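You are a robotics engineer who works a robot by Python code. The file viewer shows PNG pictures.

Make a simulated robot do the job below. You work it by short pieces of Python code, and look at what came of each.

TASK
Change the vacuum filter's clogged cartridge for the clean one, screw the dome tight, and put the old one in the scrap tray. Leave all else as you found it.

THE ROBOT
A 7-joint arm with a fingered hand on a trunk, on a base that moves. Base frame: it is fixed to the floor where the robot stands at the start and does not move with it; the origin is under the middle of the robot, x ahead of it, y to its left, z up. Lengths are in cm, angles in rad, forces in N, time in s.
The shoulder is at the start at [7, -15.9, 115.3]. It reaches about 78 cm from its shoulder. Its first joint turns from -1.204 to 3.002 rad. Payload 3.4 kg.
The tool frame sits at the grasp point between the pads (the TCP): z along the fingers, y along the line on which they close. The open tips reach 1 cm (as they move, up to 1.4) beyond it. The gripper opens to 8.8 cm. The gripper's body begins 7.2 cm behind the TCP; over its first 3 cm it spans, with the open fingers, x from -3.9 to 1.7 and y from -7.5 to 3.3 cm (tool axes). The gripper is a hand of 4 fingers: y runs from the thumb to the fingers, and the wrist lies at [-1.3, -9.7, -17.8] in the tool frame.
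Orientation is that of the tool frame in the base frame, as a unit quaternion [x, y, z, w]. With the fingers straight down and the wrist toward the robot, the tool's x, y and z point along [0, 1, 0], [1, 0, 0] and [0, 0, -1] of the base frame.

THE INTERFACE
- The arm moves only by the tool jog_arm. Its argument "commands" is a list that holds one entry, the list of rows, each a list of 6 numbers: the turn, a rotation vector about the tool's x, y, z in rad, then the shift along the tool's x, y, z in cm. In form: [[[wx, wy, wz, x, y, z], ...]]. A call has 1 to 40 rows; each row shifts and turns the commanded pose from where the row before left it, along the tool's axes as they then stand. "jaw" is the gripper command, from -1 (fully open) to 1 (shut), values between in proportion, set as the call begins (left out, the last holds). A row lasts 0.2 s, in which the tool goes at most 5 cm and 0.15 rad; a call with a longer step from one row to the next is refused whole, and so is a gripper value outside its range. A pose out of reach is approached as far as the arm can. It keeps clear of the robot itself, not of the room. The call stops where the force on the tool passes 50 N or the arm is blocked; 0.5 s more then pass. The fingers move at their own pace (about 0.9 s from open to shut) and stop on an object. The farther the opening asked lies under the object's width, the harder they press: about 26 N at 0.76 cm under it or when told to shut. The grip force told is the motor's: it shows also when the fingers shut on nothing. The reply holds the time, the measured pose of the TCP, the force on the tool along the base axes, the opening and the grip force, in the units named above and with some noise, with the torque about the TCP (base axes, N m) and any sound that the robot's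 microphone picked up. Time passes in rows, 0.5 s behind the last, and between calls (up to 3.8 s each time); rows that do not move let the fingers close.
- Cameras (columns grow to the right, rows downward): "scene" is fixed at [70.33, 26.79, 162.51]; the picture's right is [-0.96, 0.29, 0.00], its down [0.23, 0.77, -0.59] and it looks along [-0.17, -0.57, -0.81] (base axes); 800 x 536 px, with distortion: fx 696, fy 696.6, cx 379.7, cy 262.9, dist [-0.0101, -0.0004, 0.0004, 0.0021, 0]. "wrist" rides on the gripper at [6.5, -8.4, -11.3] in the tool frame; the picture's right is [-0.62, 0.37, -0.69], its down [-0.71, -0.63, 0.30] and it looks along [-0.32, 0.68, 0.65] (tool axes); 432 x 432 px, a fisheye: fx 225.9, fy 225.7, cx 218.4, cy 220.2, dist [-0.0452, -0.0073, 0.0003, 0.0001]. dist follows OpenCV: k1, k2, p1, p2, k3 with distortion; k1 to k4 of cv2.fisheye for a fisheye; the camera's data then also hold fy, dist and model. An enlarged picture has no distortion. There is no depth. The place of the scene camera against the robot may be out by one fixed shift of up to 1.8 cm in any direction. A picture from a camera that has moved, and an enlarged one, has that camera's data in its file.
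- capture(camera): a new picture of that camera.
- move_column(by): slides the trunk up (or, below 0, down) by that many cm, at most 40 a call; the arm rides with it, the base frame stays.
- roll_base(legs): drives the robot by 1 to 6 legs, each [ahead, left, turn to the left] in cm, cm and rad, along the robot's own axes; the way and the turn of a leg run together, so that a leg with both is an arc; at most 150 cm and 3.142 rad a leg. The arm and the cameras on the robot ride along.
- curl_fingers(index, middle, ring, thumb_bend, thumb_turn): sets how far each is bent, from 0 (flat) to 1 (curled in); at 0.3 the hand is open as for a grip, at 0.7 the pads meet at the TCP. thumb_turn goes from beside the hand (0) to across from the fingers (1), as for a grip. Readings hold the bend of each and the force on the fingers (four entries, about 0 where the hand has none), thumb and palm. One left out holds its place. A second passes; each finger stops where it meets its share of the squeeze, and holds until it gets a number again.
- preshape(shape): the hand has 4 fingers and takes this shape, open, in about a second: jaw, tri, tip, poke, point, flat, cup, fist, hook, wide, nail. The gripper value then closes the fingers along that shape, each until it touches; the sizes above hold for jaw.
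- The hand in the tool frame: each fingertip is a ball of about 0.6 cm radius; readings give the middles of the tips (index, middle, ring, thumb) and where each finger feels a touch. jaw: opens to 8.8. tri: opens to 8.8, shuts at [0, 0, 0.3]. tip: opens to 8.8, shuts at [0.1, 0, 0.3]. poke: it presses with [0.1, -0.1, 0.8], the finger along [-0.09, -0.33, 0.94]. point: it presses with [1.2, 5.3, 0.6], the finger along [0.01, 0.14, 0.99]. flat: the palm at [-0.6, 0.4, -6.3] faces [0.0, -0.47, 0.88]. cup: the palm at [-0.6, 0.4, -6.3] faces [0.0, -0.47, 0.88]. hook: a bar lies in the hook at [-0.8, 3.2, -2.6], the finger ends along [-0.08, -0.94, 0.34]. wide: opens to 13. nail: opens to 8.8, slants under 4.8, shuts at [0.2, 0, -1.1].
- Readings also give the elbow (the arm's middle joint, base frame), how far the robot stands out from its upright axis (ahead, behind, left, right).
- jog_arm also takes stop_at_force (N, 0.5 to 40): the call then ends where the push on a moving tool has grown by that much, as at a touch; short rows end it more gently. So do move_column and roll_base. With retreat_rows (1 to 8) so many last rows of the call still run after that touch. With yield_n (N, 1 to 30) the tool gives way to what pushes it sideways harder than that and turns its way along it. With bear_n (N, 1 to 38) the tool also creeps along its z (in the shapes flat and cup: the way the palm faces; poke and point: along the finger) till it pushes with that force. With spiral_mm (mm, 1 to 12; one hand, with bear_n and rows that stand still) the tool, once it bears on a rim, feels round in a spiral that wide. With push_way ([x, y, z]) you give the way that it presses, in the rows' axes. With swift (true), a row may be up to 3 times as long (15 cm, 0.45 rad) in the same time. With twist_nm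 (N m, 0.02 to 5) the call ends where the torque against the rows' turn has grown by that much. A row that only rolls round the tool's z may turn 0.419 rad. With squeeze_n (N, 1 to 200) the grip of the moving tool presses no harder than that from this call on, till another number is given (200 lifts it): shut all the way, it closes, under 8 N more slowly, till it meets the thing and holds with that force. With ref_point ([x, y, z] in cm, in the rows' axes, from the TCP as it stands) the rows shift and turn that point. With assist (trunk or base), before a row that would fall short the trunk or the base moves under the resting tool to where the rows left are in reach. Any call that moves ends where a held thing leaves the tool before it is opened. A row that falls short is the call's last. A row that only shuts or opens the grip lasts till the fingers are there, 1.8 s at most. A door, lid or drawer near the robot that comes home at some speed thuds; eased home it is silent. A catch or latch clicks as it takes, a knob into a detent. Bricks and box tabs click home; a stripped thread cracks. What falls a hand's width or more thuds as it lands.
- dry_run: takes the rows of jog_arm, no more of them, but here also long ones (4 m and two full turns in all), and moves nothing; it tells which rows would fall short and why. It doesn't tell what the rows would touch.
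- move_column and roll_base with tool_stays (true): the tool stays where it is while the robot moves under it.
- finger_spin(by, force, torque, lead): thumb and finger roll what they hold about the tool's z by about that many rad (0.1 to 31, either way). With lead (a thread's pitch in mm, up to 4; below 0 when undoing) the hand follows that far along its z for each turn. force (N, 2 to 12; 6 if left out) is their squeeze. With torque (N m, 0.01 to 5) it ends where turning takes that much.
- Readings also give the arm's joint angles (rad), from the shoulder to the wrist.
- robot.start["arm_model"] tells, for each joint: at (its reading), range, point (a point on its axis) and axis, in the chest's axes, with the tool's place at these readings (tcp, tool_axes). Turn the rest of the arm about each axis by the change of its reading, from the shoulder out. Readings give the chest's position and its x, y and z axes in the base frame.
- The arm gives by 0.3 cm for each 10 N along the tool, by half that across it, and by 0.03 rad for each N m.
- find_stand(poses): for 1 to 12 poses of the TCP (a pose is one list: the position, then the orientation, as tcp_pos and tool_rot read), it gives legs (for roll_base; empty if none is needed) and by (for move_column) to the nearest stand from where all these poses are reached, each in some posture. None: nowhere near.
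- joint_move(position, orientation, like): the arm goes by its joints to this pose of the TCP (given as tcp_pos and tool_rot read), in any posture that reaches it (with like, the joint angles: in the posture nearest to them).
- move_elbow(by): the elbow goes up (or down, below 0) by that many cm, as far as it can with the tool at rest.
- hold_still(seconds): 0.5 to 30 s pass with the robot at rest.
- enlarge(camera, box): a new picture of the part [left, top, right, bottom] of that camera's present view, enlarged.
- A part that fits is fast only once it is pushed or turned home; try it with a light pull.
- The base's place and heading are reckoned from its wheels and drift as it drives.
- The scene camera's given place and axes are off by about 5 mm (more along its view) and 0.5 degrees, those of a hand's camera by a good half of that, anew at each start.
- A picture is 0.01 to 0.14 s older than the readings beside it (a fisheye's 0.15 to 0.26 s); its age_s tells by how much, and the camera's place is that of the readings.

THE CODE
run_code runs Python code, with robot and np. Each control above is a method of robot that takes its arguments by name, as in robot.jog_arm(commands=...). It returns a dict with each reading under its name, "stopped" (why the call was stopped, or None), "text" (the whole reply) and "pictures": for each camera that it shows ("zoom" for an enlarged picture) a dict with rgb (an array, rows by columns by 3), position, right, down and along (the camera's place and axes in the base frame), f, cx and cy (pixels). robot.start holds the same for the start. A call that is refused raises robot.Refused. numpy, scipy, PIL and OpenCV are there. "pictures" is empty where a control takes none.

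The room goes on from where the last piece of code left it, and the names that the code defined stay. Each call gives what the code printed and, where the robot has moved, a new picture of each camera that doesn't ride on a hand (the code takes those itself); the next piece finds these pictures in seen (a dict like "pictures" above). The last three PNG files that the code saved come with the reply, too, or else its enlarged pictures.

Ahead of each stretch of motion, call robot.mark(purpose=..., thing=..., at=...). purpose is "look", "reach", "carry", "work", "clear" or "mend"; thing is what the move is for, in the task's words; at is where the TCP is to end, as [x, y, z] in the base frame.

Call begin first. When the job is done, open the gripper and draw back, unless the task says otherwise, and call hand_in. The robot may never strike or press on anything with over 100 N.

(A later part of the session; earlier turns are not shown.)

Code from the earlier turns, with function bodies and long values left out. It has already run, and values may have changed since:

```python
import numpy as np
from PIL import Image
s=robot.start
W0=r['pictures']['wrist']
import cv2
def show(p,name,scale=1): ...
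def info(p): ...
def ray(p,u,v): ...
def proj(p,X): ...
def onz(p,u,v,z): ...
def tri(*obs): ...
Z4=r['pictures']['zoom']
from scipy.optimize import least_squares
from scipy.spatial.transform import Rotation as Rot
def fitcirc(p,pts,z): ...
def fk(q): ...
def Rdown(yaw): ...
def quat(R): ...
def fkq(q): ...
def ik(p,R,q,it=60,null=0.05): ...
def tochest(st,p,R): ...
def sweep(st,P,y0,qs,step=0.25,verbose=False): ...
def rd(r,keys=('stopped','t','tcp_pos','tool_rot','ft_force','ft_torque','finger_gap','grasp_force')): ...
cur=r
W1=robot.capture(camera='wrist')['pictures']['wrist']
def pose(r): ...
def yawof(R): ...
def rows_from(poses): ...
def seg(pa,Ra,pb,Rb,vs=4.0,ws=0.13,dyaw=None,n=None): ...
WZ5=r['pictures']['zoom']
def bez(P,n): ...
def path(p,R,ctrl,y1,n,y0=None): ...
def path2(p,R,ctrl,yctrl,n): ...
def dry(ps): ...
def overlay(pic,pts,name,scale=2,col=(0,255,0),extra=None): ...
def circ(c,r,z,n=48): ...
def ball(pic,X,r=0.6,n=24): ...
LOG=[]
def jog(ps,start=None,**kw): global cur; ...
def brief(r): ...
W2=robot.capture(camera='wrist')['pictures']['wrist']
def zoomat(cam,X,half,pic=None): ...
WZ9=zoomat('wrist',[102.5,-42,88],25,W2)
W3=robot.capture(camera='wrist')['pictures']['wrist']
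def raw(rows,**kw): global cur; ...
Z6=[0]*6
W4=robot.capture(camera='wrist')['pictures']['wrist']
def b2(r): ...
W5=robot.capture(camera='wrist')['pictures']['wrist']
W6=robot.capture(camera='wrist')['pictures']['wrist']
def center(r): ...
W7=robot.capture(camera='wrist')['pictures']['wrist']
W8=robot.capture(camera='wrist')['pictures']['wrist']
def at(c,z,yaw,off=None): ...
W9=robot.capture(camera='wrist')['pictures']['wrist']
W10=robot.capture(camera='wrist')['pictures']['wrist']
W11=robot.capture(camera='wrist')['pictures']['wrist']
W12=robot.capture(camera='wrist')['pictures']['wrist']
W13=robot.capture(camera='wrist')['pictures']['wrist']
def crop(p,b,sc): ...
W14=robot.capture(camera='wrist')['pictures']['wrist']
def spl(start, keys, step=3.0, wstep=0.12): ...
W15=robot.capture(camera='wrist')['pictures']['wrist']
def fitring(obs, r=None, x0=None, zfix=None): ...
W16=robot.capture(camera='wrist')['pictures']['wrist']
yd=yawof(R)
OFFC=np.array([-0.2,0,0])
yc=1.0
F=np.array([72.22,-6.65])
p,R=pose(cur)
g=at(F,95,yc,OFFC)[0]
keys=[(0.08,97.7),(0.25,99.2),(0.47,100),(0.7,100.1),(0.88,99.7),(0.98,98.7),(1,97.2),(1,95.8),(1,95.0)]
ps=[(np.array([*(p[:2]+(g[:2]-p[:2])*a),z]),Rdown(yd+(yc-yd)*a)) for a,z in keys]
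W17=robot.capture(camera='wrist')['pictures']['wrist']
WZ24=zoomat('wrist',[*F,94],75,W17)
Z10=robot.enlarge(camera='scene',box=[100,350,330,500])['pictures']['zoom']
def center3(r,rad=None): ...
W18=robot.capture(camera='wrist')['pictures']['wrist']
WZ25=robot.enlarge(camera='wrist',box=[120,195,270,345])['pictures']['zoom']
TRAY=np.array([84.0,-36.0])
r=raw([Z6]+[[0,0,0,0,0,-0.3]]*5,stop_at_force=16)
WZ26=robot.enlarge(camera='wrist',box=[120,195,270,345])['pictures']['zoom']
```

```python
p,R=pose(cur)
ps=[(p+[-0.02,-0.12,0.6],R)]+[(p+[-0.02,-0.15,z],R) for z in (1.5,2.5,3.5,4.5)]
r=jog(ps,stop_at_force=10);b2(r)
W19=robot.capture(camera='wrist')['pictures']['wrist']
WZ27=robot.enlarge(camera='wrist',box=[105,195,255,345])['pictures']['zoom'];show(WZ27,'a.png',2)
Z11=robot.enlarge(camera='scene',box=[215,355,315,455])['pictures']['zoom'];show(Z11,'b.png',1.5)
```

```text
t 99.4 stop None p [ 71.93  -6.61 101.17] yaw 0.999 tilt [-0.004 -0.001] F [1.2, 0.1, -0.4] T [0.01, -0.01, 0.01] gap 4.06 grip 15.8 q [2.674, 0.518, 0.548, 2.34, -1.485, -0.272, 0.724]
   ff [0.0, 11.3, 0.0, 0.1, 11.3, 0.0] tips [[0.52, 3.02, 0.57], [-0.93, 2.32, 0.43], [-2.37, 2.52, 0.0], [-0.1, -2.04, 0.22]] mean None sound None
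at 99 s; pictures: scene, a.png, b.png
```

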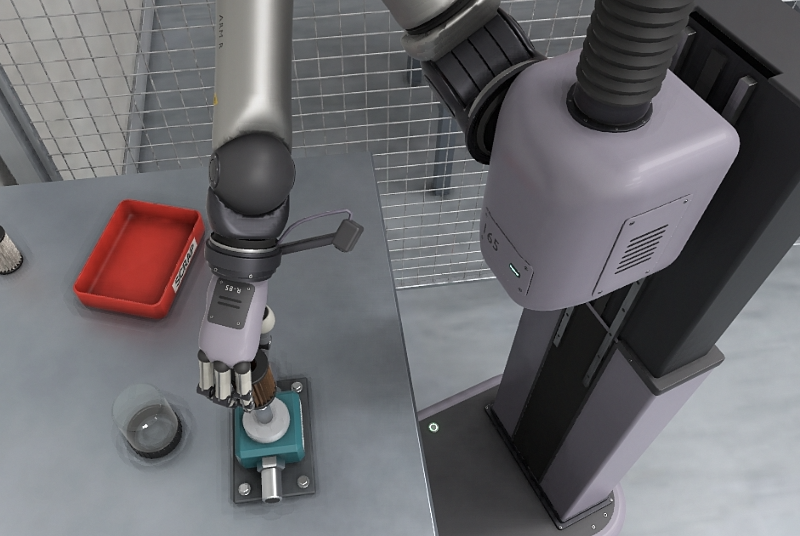

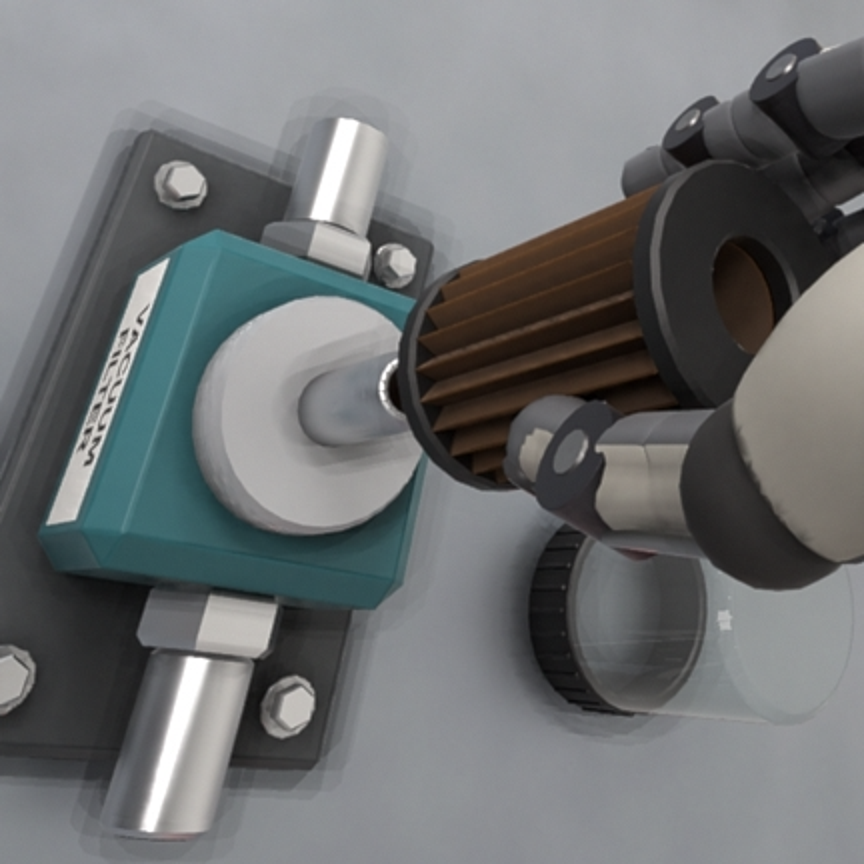

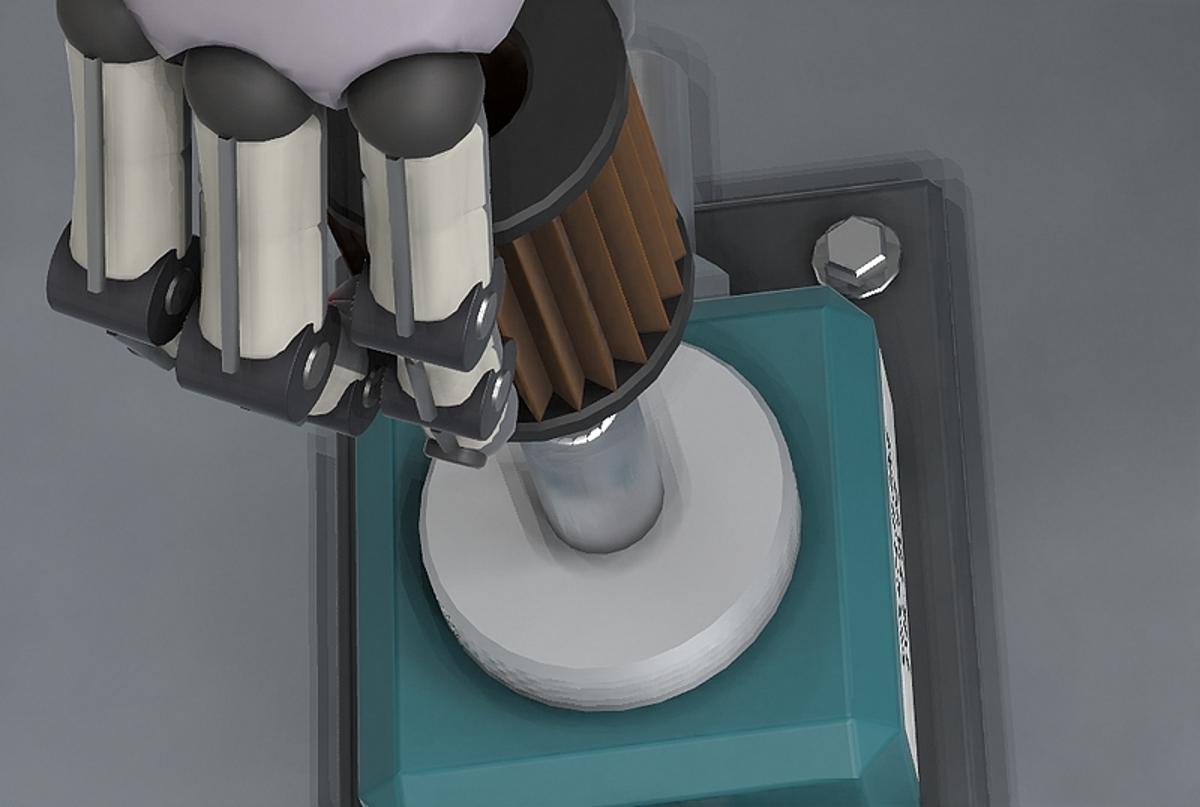

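```python
p,R=pose(cur);TRAY=np.array([83.8,-36.1]);yt=0.7
pts=bez([p,[78,-15,101],[*TRAY,99],[*TRAY,90.3]],12)
ps=[(x,Rdown(1.0+(yt-1.0)*a)) for x,a in zip(pts,np.arange(1,13)/12)]
print([x.round(1).tolist() for x in pts]);print(dry([(p,R)]+ps))
r=jog(ps);b2(r)
W20=robot.capture(camera='wrist')['pictures']['wrist'];show(W20,'a.png',2)
Z12=robot.enlarge(camera='scene',box=[215,355,315,455])['pictures']['zoom'];show(Z12,'b.png',1.5)
```

```text
[[73.4, -9.0, 101.1], [74.9, -11.7, 100.9], [76.3, -14.8, 100.6], [77.7, -18.0, 100.2], [79.0, -21.3, 99.7], [80.1, -24.5, 98.9], [81.2, -27.6, 98.0], [82.1, -30.3, 96.9], [82.8, -32.7, 95.6], [83.3, -34.5, 94.1], [83.7, -35.7, 92.3], [83.8, -36.1, 90.3]]
every row is in reach
t 102.3 stop None p [ 83.96 -35.83  90.47] yaw 0.702 tilt [0.007 0.001] F [0.3, 0.4, 0.1] T [-0.02, -0.01, 0.02] gap 3.81 grip 17.2 q [2.665, 1.468, 0.19, 1.854, -1.339, -0.642, -0.367]
   ff [0.2, 12.0, 0.0, 0.1, 12.1, 0.0] tips [[0.44, 2.92, 0.53], [-0.96, 2.21, 0.43], [-2.3, 2.43, 0.04], [0.15, -1.99, 0.17]] mean None sound None
at 102 s; pictures: scene, a.png, b.png
```

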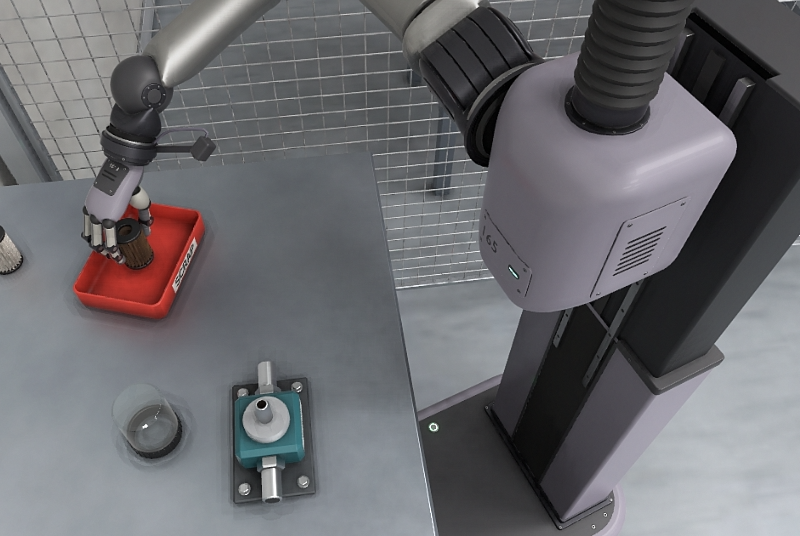

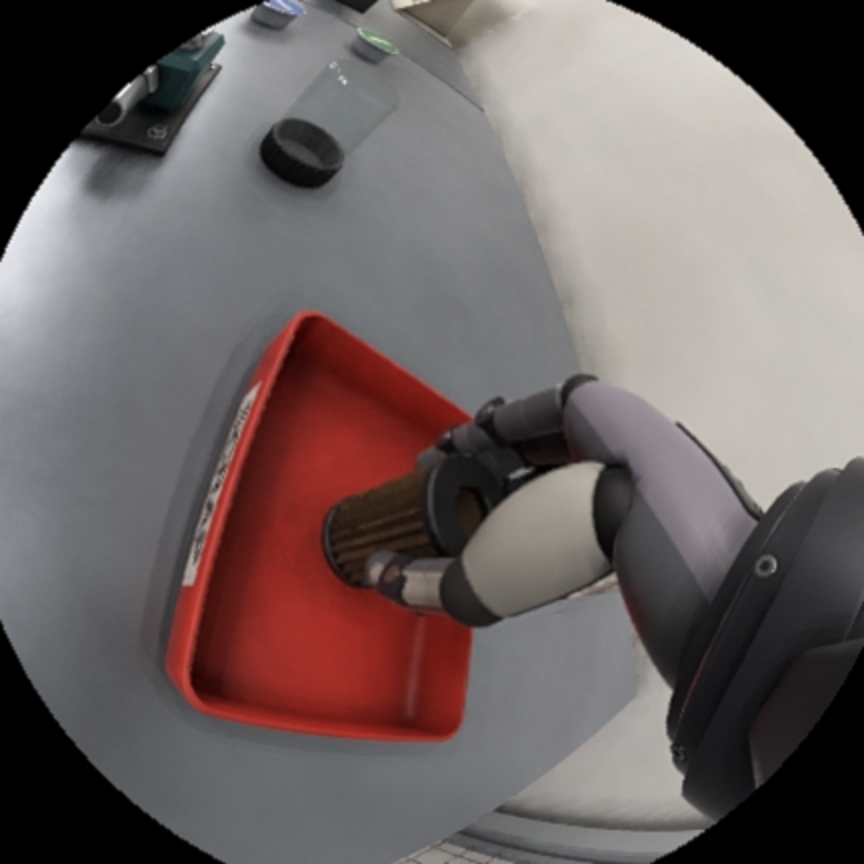

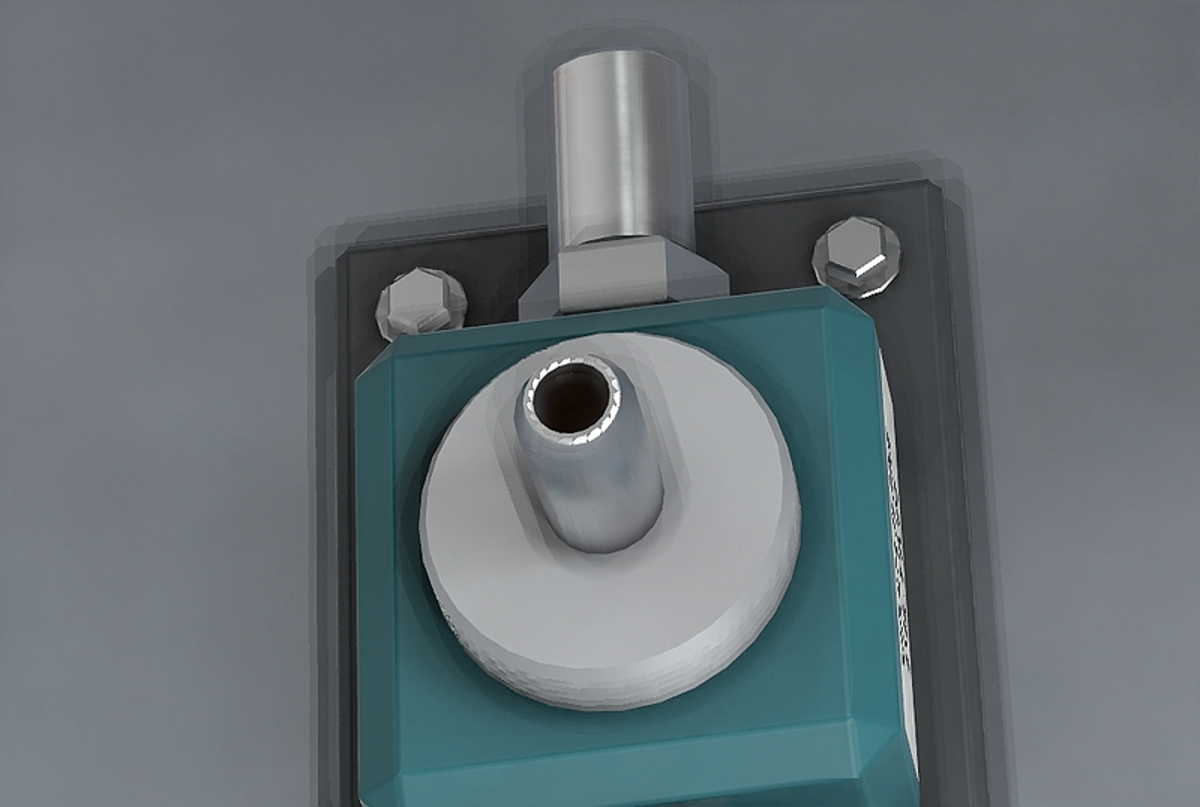

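```python
r=raw([[0,0,0,0,0,0.22]]*11,stop_at_force=3);b2(r);print(r['elbow'],r['stands out'])
print(tri((WZ5,526/2,358/2),(WZ9,571/2,412/2)))
print(onz(WZ5,526/2,358/2,91),onz(WZ9,571/2,412/2,91))
WZ28=robot.enlarge(camera='wrist',box=[120,195,270,345])['pictures']['zoom'];show(WZ28,'a.png',2)
# spigot in scene-camera terms
k=1/1.5
neck=np.array([(600,332),(425,500),(783,490),(620,667),(480,380),(740,380),(470,620),(730,620)])*k
for z in (91,91.4):print('neck top',z,fitcirc(Z12,neck,z))
tip=np.array([(573,357),(523,402),(622,398),(573,445)])*k
for z in (94,94.5,95):print('tip',z,fitcirc(Z12,tip,z))
print('spigot base',fitcirc(Z12,np.array([(600,553),(664,492),(560,535),(645,535)])*k,91.4))
print('hole',fitcirc(Z4,np.array([(471,305),(540,362),(610,292),(500,352),(590,340)])*k,97.1))
```

```text
t 104.3 stop stopped in row 8: the force on the tool changed by as much as was asked; the commanded pose now lies on the row's line, as far along as the tool got p [ 83.87 -36.04  89.18] yaw 0.702 tilt [0.007 0.001] F [1.4, -0.9, 1.2] T [0.03, -0.03, -0.01] gap 3.82 grip 15.7 q [2.627, 1.457, 0.183, 1.847, -1.325, -0.599, -0.387]
   ff [0.0, 13.2, 0.0, 0.0, 13.0, 0.0] tips [[0.44, 2.92, 0.53], [-0.96, 2.21, 0.43], [-2.3, 2.43, 0.04], [-0.07, -2.05, 0.2]] mean None sound None
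[51.28, -53.12, 117.12] [51.9, 24.4, 24.9, 50.0]
(array([101.69, -41.73,  91.  ]), [0.08, 0.08])
[101.86339787 -41.7352414   91.        ] [101.56237993 -41.59201656  91.        ]
neck top 91 (array([73.14, -7.11,  2.47]), np.float64(0.095))
neck top 91.4 (array([73.12, -6.92,  2.46]), np.float64(0.095))
tip 94 (array([73.16, -7.15,  0.64]), np.float64(0.011))
tip 94.5 (array([73.14, -6.9 ,  0.64]), np.float64(0.011))
tip 95 (array([73.12, -6.65,  0.63]), np.float64(0.011))
spigot base (array([73.1 , -6.89,  0.78]), np.float64(0.003))
hole (array([73.14, -7.12,  0.88]), np.float64(0.015))
at 104 s; pictures: scene, a.png
```

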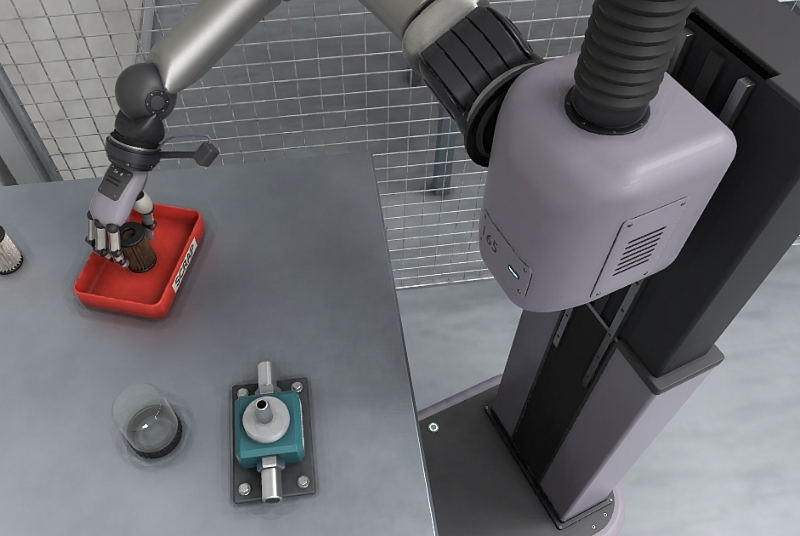

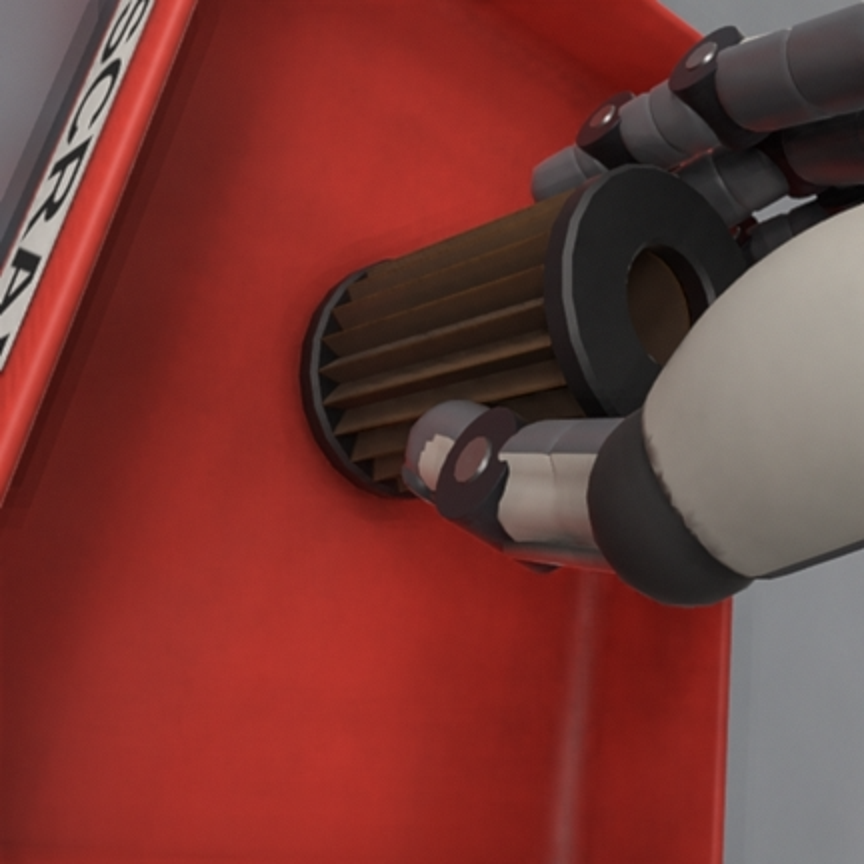

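```python
p,R=pose(cur);C=np.array([101.7,-41.7]);yn=0.1
robot.mark(purpose='clear',thing='clogged cartridge',at=[p[0],p[1],93.3])
r=jog([(p,R),(p+[0,0,0.8],R),(p+[0,0,2.4],R),(p+[0,0,4.2],R)],jaw=-0.7);b2(r)
g=at(C,89.0,yn,OFFC)[0]
robot.mark(purpose='reach',thing='clean cartridge',at=[*g])
p,R=pose(cur)
keys=[(0.06,94.2),(0.2,94.7),(0.38,94.9),(0.57,94.9),(0.75,94.7),(0.89,94.2),(0.98,93.2),(1,91.6),(1,90.0),(1,89.0)]
ps=[(np.array([*(p[:2]+(g[:2]-p[:2])*a),z]),Rdown(yt+(yn-yt)*a)) for a,z in keys]
print(dry([(p,R)]+ps))
r=jog(ps,jaw=-1);b2(r);print(g)
W21=robot.capture(camera='wrist')['pictures']['wrist'];show(W21,'b.png',2)
WZ29=robot.enlarge(camera='wrist',box=[120,195,270,345])['pictures']['zoom']
overlay(WZ29,np.vstack([circ(C,1.98,91),circ(C,1.98,85.1)]),'a.png')
```

```text
t 106.6 stop None p [ 83.82 -36.1   93.48] yaw 0.702 tilt [0.007 0.001] F [0.5, 0.5, -0.1] T [0.03, 0.01, 0.02] gap 7.76 grip 0.0 q [2.801, 1.583, 0.229, 1.873, -1.424, -0.84, -0.328]
   ff [0.1, 0.0, 0.0, 0.1, 0.1, 0.1] tips [[0.48, 4.12, 0.49], [-1.01, 4.41, 0.29], [-2.36, 4.42, 0.02], [0.09, -4.43, 0.28]] mean None sound None
every row is in reach
t 109.8 stop None p [101.51 -41.48  88.89] yaw 0.098 tilt [-0.005 -0.006] F [-0.2, 0.1, -1.1] T [-0.01, 0.01, -0.02] gap 8.68 grip 0.1 q [1.897, 0.822, 0.532, 1.011, -0.831, -0.44, -0.096]
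   ff [0.1, 0.0, 0.0, 0.0, 0.0, 0.0] tips [[0.49, 4.56, 0.33], [-0.86, 5.06, 0.32], [-2.18, 4.99, 0.03], [-0.04, -4.97, 0.15]] mean None sound None
[101.68003332 -41.50099917  89.        ]
at 110 s; pictures: scene, b.png, a.png
```

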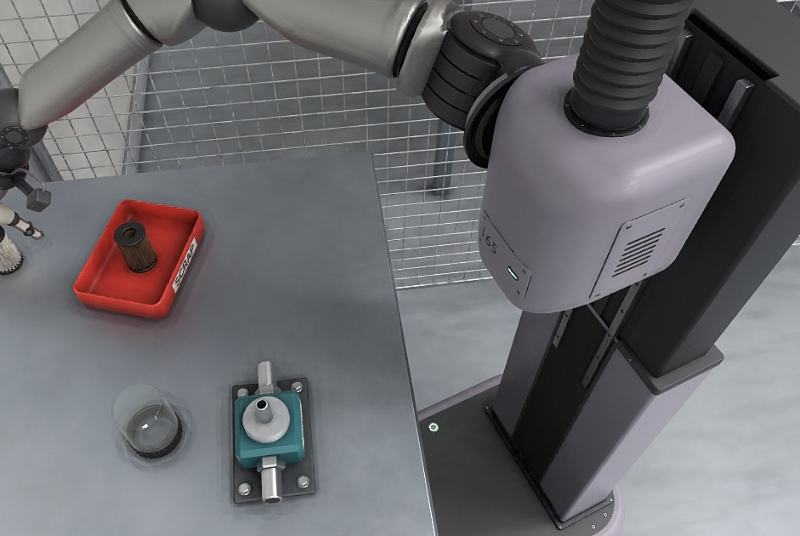

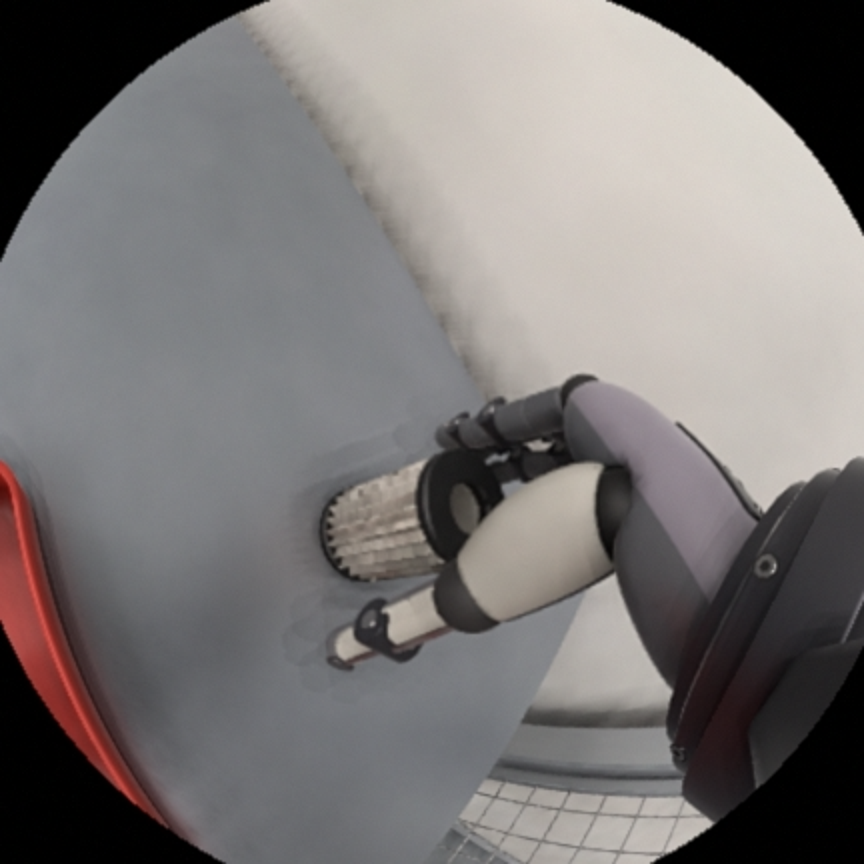

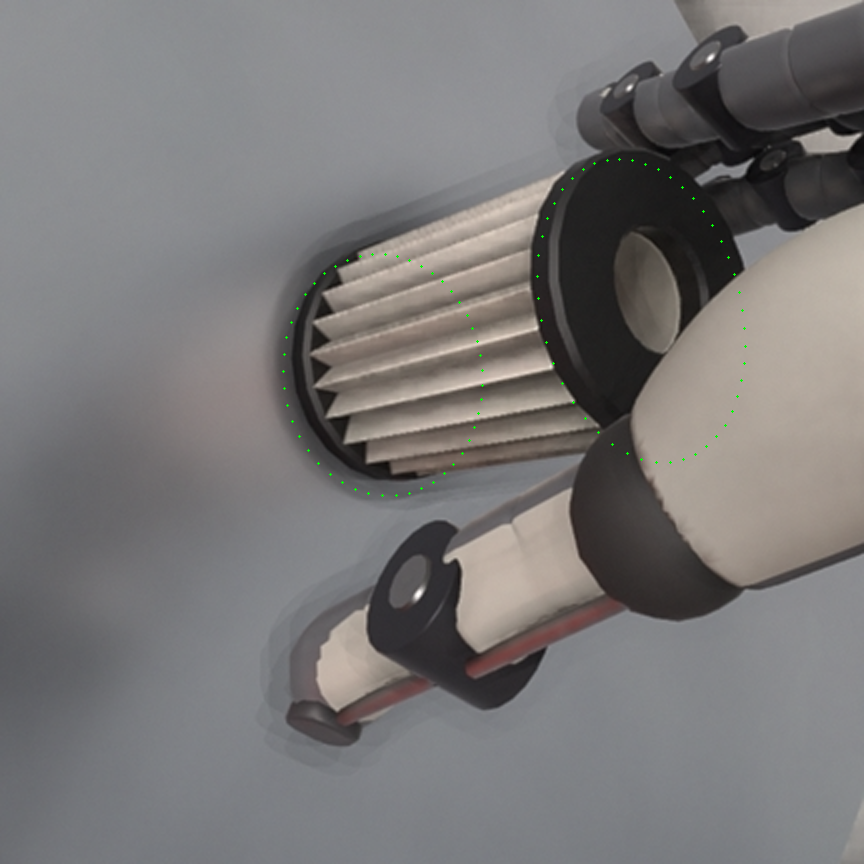

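```python
def camR(pic): return np.array([pic['right'],pic['down'],pic['along']]).T
# pair pictures with nearest readings to calibrate camera in tool frame
pairs=[]
for pic in (W0,W1,W2,W3,W4,W5,W6,W7,W8,W9,W10,W11,W12,W13,W14,W15,W16,W17,W18,W19,W20,W21):
    best=None
    for rr in [s]+LOG:
        p_,R_=pose(rr);e=np.linalg.norm(p_+R_@[6.5,-8.4,-11.3]-pic['position'])+30*np.linalg.norm(R_@[-0.32,0.68,0.65]-pic['along'])
        if best is None or e<best[0]:best=(e,p_,R_)
    if best[0]<1:pairs.append((best[2].T@(pic['position']-best[1]),best[2].T@camR(pic)))
CP=np.mean([a for a,b in pairs],0);CR=Rot.from_matrix([b for a,b in pairs]).mean().as_matrix()
print(len(pairs),CP,np.std([a for a,b in pairs],0))
def toolpose(pic):
    R=camR(pic)@CR.T;R=Rot.from_matrix(R).as_matrix();return pic['position']-R@CP,R
def intool(pic):
    q=dict(pic);q['position']=CP;q['right'],q['down'],q['along']=CR.T;return q
print(toolpose(W21)[0],pose(cur)[0])
k=0.5
top=np.array([(625,150),(680,168),(725,220),(741,265),(580,167),(556,210)])*k
lowtop=np.array([(531,280),(540,345),(570,398),(600,426),(537,215)])*k
bot=np.array([(292,350),(300,300),(330,262),(302,410),(335,455),(385,480)])*k
for rr in (1.95,2.0):
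    print(rr,'bot',fitring([(WZ29,bot)],r=rr,x0=[*C,85,2]),'lowtop',fitring([(WZ29,lowtop)],r=rr,x0=[*C,90.7,2]))
print('bot fixed z',fitring([(WZ29,bot)],zfix=85.0,x0=[*C,85,2]))
print('top fixed z',fitring([(WZ29,top)],zfix=91.0,x0=[*C,85,2]))
print('lowtop fixed z',fitring([(WZ29,lowtop)],zfix=90.7,x0=[*C,85,2]))
print(tri((WZ5,526/2,358/2),(WZ9,571/2,412/2),(WZ29,661/2,291/2)))
```

```text
21 [  6.4736829   -8.38784866 -11.29180678] [0.05651277 0.09082786 0.07138024]
[101.67166254 -41.48112949  88.85297259] [101.51 -41.48  88.89]
1.95 bot (array([101.77, -41.53]), np.float64(85.43), 1.95, np.float64(0.026)) lowtop (array([102.07, -41.77]), np.float64(90.5), 1.95, np.float64(0.037))
2.0 bot (array([102.01, -41.68]), np.float64(85.05), 2.0, np.float64(0.027)) lowtop (array([102.3 , -41.92]), np.float64(90.26), 2.0, np.float64(0.038))
bot fixed z (array([102.04, -41.7 ]), 85.0, np.float64(2.01), np.float64(0.027))
top fixed z (array([101.97, -41.74]), 91.0, np.float64(1.99), np.float64(0.039))
lowtop fixed z (array([101.86, -41.64]), 90.7, np.float64(1.9), np.float64(0.037))
(array([101.8 , -41.73,  91.01]), [0.02, 0.16, 0.15])
at 110 s; pictures: none, as the robot has not moved
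```

```python
r=raw([[0,0,0,-0.15,0.13,0.0]]+[Z6]*5,jaw=1,squeeze_n=16);b2(r);print(r['text'])
W22=robot.capture(camera='wrist')['pictures']['wrist']
WZ30=robot.enlarge(camera='wrist',box=[120,195,270,345])['pictures']['zoom']
overlay(WZ30,np.vstack([circ([101.92,-41.7],1.98,91),circ([101.92,-41.7],1.98,85.1)]),'a.png')
```

```text
t 111.5 stop None p [101.66 -41.65  89.04] yaw 0.098 tilt [-0.008 -0.006] F [0.2, -0.5, 0.3] T [0.0, 0.0, 0.01] gap 5.33 grip 0.1 q [1.89, 0.822, 0.541, 0.998, -0.826, -0.447, -0.108]
   ff [0.0, 0.0, 0.0, 0.1, 0.0, 0.1] tips [[0.47, 4.91, 0.26], [-0.86, 2.52, 0.36], [-2.23, 2.32, -0.06], [0.01, -2.69, 0.2]] mean [-0.04, 0.06, -0.04] sound None
t: 111.5
tcp_pos: [101.66, -41.65, 89.04]
tool_rot: [0.672, 0.741, -0.005, -0.001]
ft_force: [0.2, -0.5, 0.3]
mean force: [-0.04, 0.06, -0.04]
ft_torque: [0.0, 0.0, 0.01]
finger_gap: 5.33
grasp_force: 0.1
shape: jaw
bend: [0.32, 0.52, 0.55, 0.49, 1.0]
finger forces: [0.0, 0.0, 0.0, 0.1, 0.0, 0.1]
fingertips: [[0.47, 4.91, 0.26], [-0.86, 2.52, 0.36], [-2.23, 2.32, -0.06], [0.01, -2.69, 0.2]]
joint angles: [1.89, 0.822, 0.541, 0.998, -0.826, -0.447, -0.108]
elbow: [65.5, -42.36, 119.19]
joints allow a turn about the tool's z of: [1.571, -0.524]
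trunk travel left (down, up): [-77.4, 6.6]
robot x, y, heading: [33.23, -11.82, 0.164]
stands out: [68.3, 24.4, 24.9, 45.2]
chest position: [33.38, -11.85, 115.1]
chest axes: [[0.9874, 0.1581, -0.0008], [-0.1581, 0.9874, 0.0017], [0.0011, -0.0015, 1.0]]
at 112 s; pictures: scene, a.png
```

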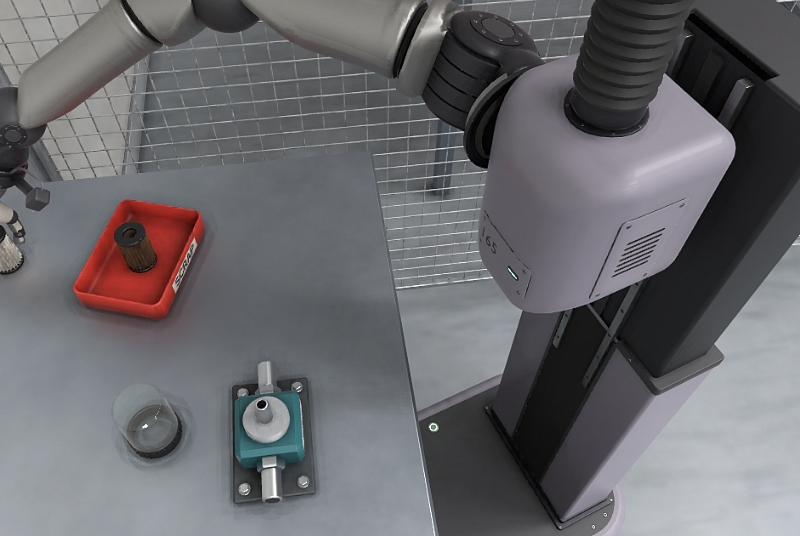

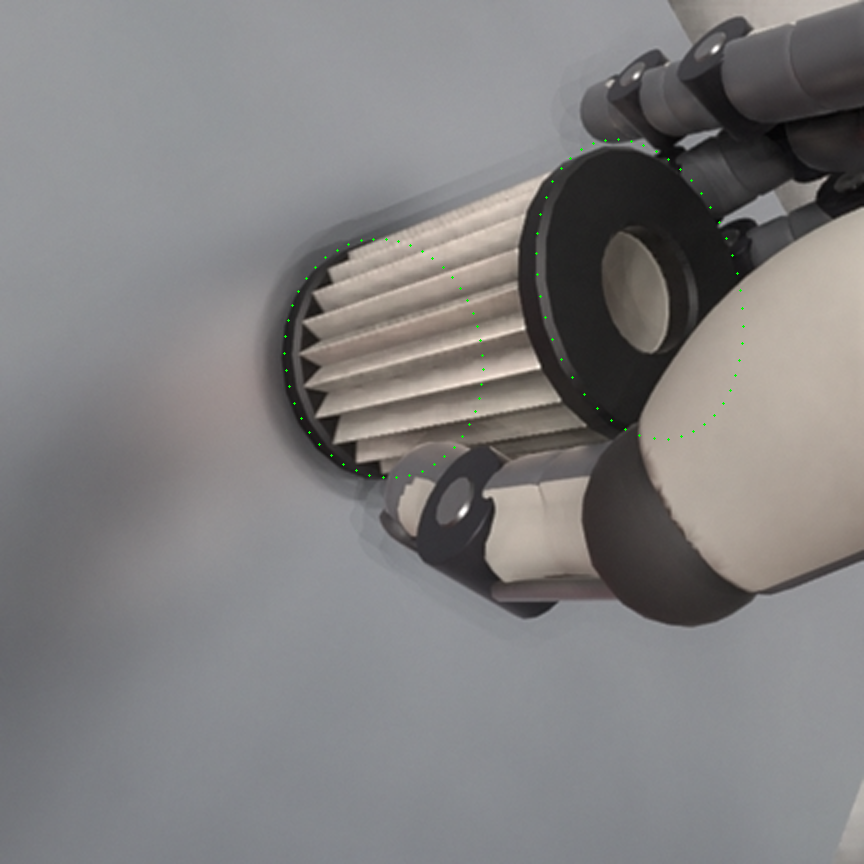

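```python
r=raw([Z6]*4);b2(r);print(r['text'])
W23=robot.capture(camera='wrist')['pictures']['wrist']
WZ31=robot.enlarge(camera='wrist',box=[120,195,270,345])['pictures']['zoom']
overlay(WZ31,np.vstack([circ([101.92,-41.7],1.98,91),circ([101.92,-41.7],1.98,85.1)]),'a.png')
WZ32=robot.enlarge(camera='wrist',box=[210,180,300,270])['pictures']['zoom'];show(WZ32,'b.png',2)
```

```text
t 113.2 stop None p [101.66 -41.64  89.06] yaw 0.098 tilt [-0.005 -0.006] F [0.6, 0.0, 0.5] T [0.02, -0.03, 0.03] gap 3.73 grip 16.2 q [1.892, 0.822, 0.541, 0.998, -0.826, -0.447, -0.108]
   ff [0.4, 10.1, 0.0, 0.0, 10.4, 0.0] tips [[0.51, 3.07, 0.52], [-1.05, 2.11, 0.28], [-2.35, 2.37, 0.02], [0.26, -1.47, 0.11]] mean [0.06, 0.0, 0.08] sound None
t: 113.2
tcp_pos: [101.66, -41.64, 89.06]
tool_rot: [0.672, 0.741, -0.004, 0.0]
ft_force: [0.6, 0.0, 0.5]
mean force: [0.06, 0.0, 0.08]
ft_torque: [0.02, -0.03, 0.03]
finger_gap: 3.73
grasp_force: 16.2
shape: jaw
bend: [0.46, 0.56, 0.54, 0.59, 1.0]
finger forces: [0.4, 10.1, 0.0, 0.0, 10.4, 0.0]
fingertips: [[0.51, 3.07, 0.52], [-1.05, 2.11, 0.28], [-2.35, 2.37, 0.02], [0.26, -1.47, 0.11]]
touch: [-, [-0.77, 1.95, 0.42], -, [0.22, -1.1, 0.13]]
joint angles: [1.892, 0.822, 0.541, 0.998, -0.826, -0.447, -0.108]
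elbow: [65.5, -42.36, 119.19]
joints allow a turn about the tool's z of: [1.571, -0.524]
trunk travel left (down, up): [-77.4, 6.6]
robot x, y, heading: [33.23, -11.82, 0.164]
stands out: [67.9, 24.4, 24.9, 45.1]
chest position: [33.37, -11.85, 115.1]
chest axes: [[0.9874, 0.1581, -0.0008], [-0.1581, 0.9874, 0.0017], [0.001, -0.0015, 1.0]]
at 113 s; pictures: scene, a.png, b.png
```

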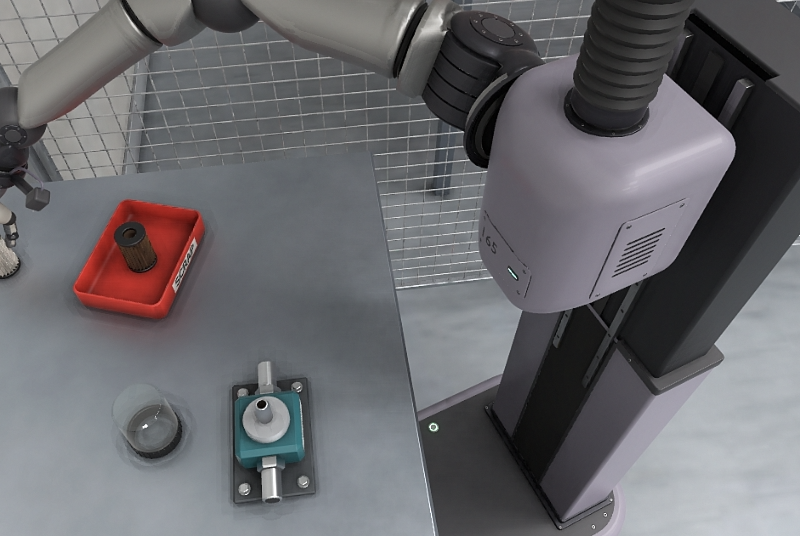

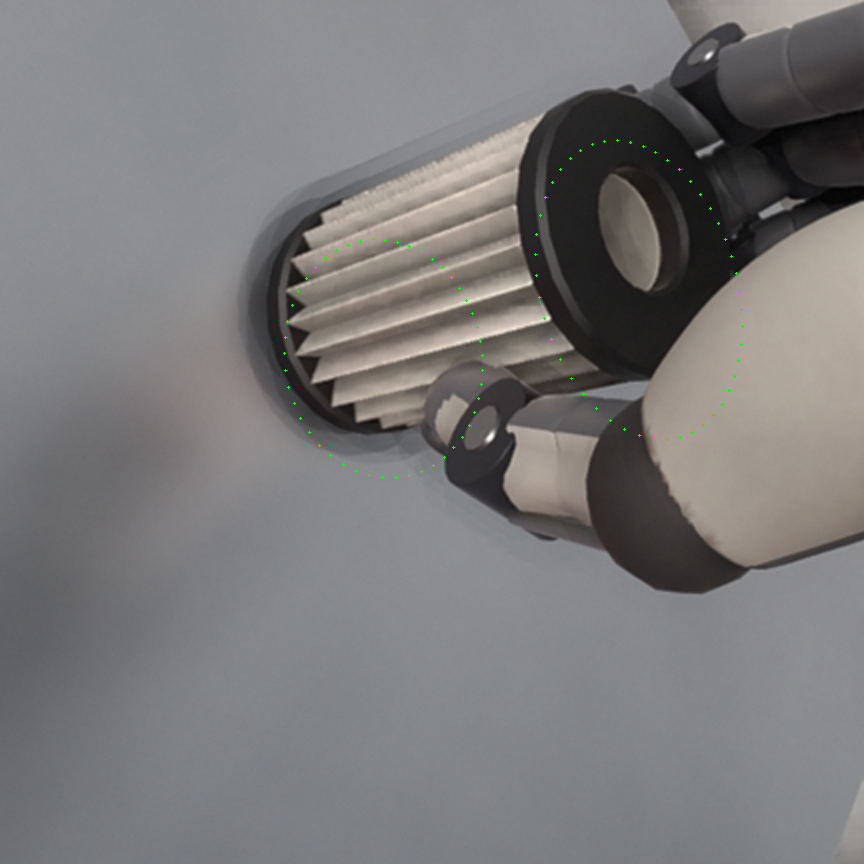

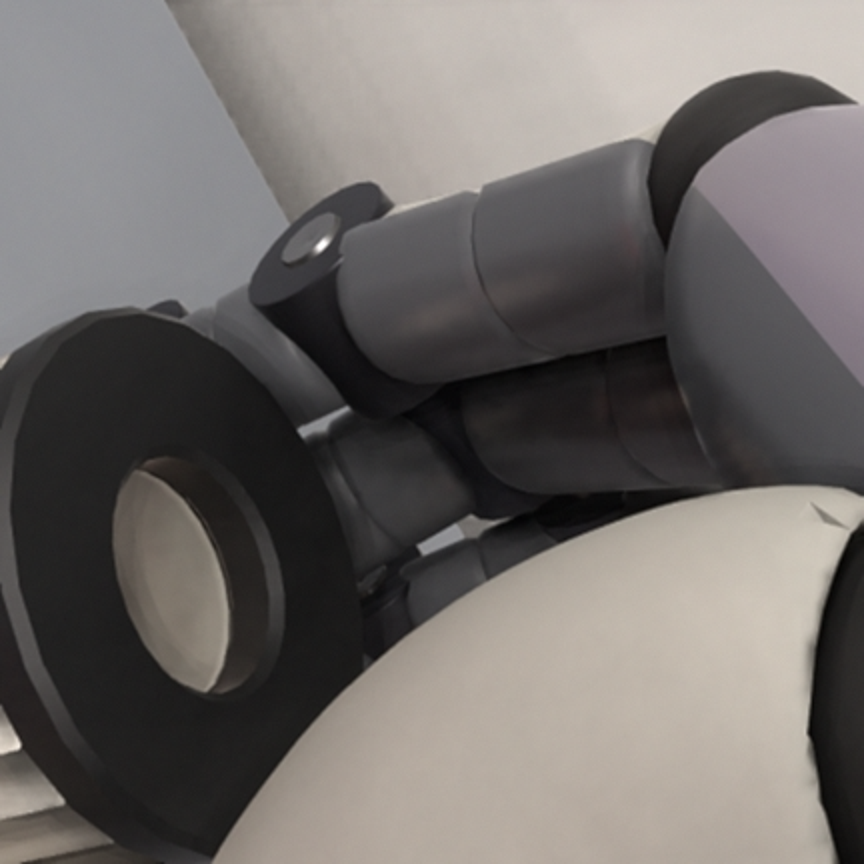

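```python
robot.mark(purpose='reach',thing='clean cartridge',at=cur['tcp_pos'])
r=robot.curl_fingers(index=0.62);cur=r;LOG.append(r);print(r['text'])
W24=robot.capture(camera='wrist')['pictures']['wrist']
WZ33=robot.enlarge(camera='wrist',box=[120,195,270,345])['pictures']['zoom']
overlay(WZ33,np.vstack([circ([101.92,-41.7],1.98,91),circ([101.92,-41.7],1.98,85.1)]),'a.png')
```

```text
t: 114.1
tcp_pos: [101.65, -41.65, 89.08]
tool_rot: [0.672, 0.741, -0.004, 0.0]
ft_force: [-0.2, 0.2, 0.6]
mean force: [-0.1, -0.14, 0.64]
ft_torque: [-0.03, -0.02, 0.02]
finger_gap: 2.96
grasp_force: 11.7
shape: fingers
bend: [0.5, 0.57, 0.55, 0.59, 1.0]
finger forces: [5.0, 6.3, 0.1, 0.0, 12.0, 0.0]
fingertips: [[0.65, 2.53, 0.51], [-0.92, 2.04, 0.39], [-2.23, 2.32, -0.01], [0.08, -1.73, 0.16]]
touch: [[0.68, 2.34, 0.54], [-0.69, 1.76, 0.42], -, [0.04, -1.45, 0.16]]
joint angles: [1.892, 0.822, 0.541, 0.998, -0.826, -0.447, -0.106]
elbow: [65.5, -42.36, 119.19]
trunk travel left (down, up): [-77.4, 6.6]
robot x, y, heading: [33.23, -11.82, 0.164]
stands out: [67.8, 24.4, 24.9, 45.1]
chest position: [33.36, -11.85, 115.1]
chest axes: [[0.9874, 0.158, -0.0007], [-0.158, 0.9874, 0.0016], [0.001, -0.0015, 1.0]]
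at 114 s; pictures: scene, a.png
```

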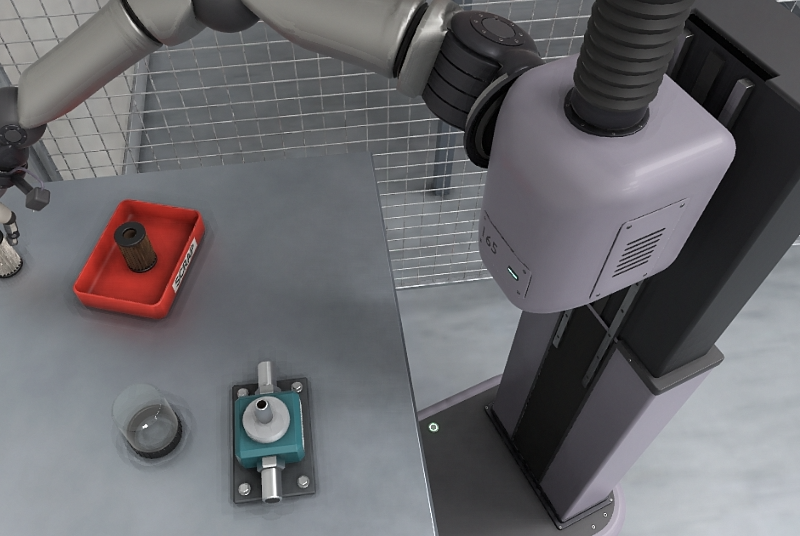

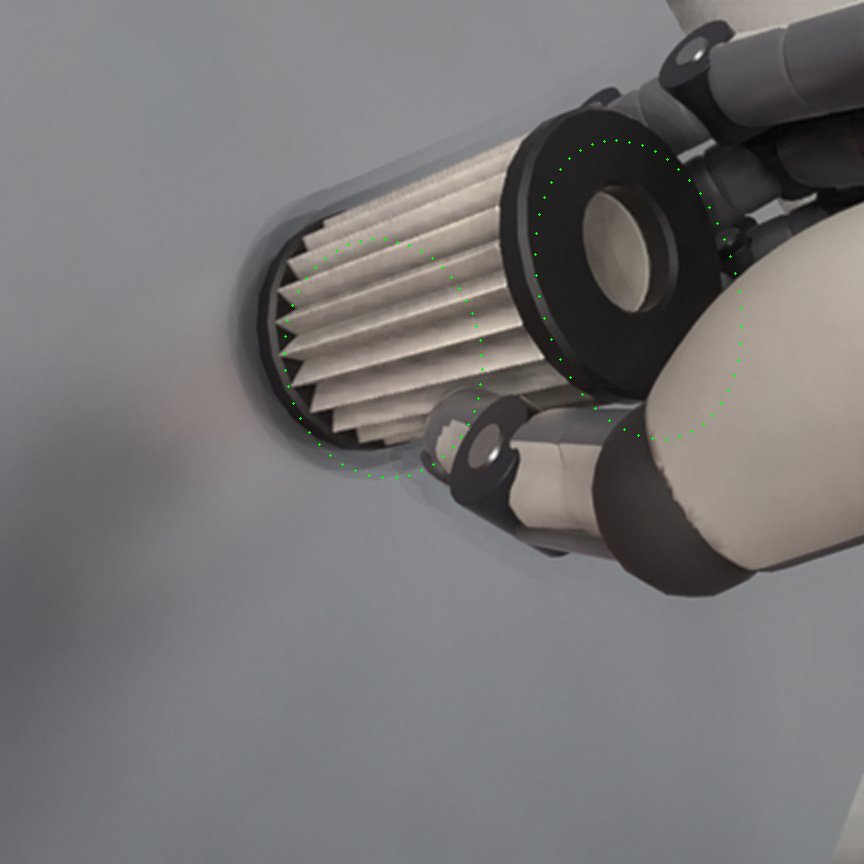

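```python
def edge_fit(pic,c0,z,r0,angs,half=0.25,sign=1,n=25):
    # radial edge search on horizontal plane z ; returns 3D edge points
    g=cv2.GaussianBlur(pic['rgb'].astype(np.float32).mean(2),(0,0),0.7);out=[]
    from scipy.ndimage import map_coordinates
    for a in angs:
        rs=np.linspace(r0-half,r0+half,4*n+1)
        P=np.array([[c0[0]+q*np.cos(a),c0[1]+q*np.sin(a),z] for q in rs]);uv=proj(pic,P)
        v=map_coordinates(g,[uv[:,1],uv[:,0]],order=3,mode='nearest');d=sign*np.gradient(v);i=np.argmax(d[3:-3])+3
        out.append(uv[i])
    return np.array(out)
def drawpts(pic,uv,name,scale=2,extra=None):
    im=cv2.resize(pic['rgb'],None,fx=scale,fy=scale,interpolation=cv2.INTER_CUBIC).copy()
    for u,v in (np.array(uv)+0.5)*scale-0.5: cv2.circle(im,(int(round(u)),int(round(v))),2,(255,0,0),-1)
    if extra is not None:
        for u,v in (proj(pic,extra)+0.5)*scale-0.5: cv2.circle(im,(int(round(u)),int(round(v))),1,(0,255,0),-1)
    Image.fromarray(im).save(name)
pt,Rt=toolpose(W24);print(pt,yawof(Rt),Rt[:,2])
k=0.5
botp=np.array([(258,318),(266,275),(295,232),(266,368),(298,418),(345,447)])*k
print(fitring([(WZ33,botp)],zfix=85.0,x0=[*C,85,2]))
c,_,rr,_=fitring([(WZ33,botp)],zfix=85.0,x0=[*C,85,2])
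uv=edge_fit(WZ33,c,85.0,rr,np.linspace(1.35,3.7,18),half=0.2)
cb=fitring([(WZ33,uv)],zfix=85.0,x0=[*C,85,2]);print(cb,fitring([(WZ33,uv)],r=2.0,x0=[*C,85,2]))
holep=np.array([(608,184),(583,232),(610,298),(636,312),(660,200),(678,262),(660,308)])*k
print('top outer',fitring([(WZ33,np.array([(590,108),(640,118),(695,170),(720,235),(545,128)])*k)],zfix=90.9,x0=[*C,85,2]))
drawpts(WZ33,uv,'a.png',2,np.vstack([circ(cb[0],cb[2],85.0),circ(cb[0],cb[2],90.9),circ(cb[0],cb[2],90.6)]))
OFFN=Rt.T@(np.array([*cb[0],85.0])-pt);print(OFFN)
p,R=pose(cur)
for yi in (0.1,0.4,0.7,1.0,1.4):
    g=at(F,99.3,yi,np.array([*OFFN[:2],0]))[0]
    pts=bez([p,p+[0,0,12],[90,-25,101],[g[0],g[1],102],g],20)
    ps=[(x,Rdown(0.1+(yi-0.1)*a)) for x,a in zip(pts,np.arange(1,21)/20)]
    print(yi,dry([(p,R)]+ps+[(g-[0,0,2],ps[-1][1]),(g-[0,0,4],ps[-1][1])]))
```

```text
[101.65857104 -41.64920606  88.90237353] 0.09842778666373908 [-0.00574175 -0.00453173 -0.99997325]
(array([102.03, -41.12]), 85.0, np.float64(2.02), np.float64(0.012))
(array([101.95, -41.1 ]), 85.0, np.float64(1.99), np.float64(0.012)) (array([102.01, -41.14]), np.float64(84.89), 2.0, np.float64(0.012))
top outer (array([102.2 , -41.31]), 90.9, np.float64(2.02), np.float64(0.044))
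[0.53329378 0.36801781 3.89810696]
0.1 every row is in reach
0.4 every row is in reach
0.7 every row is in reach
1.0 every row is in reach
1.4 every row is in reach
at 114 s; pictures: scene, a.png
```

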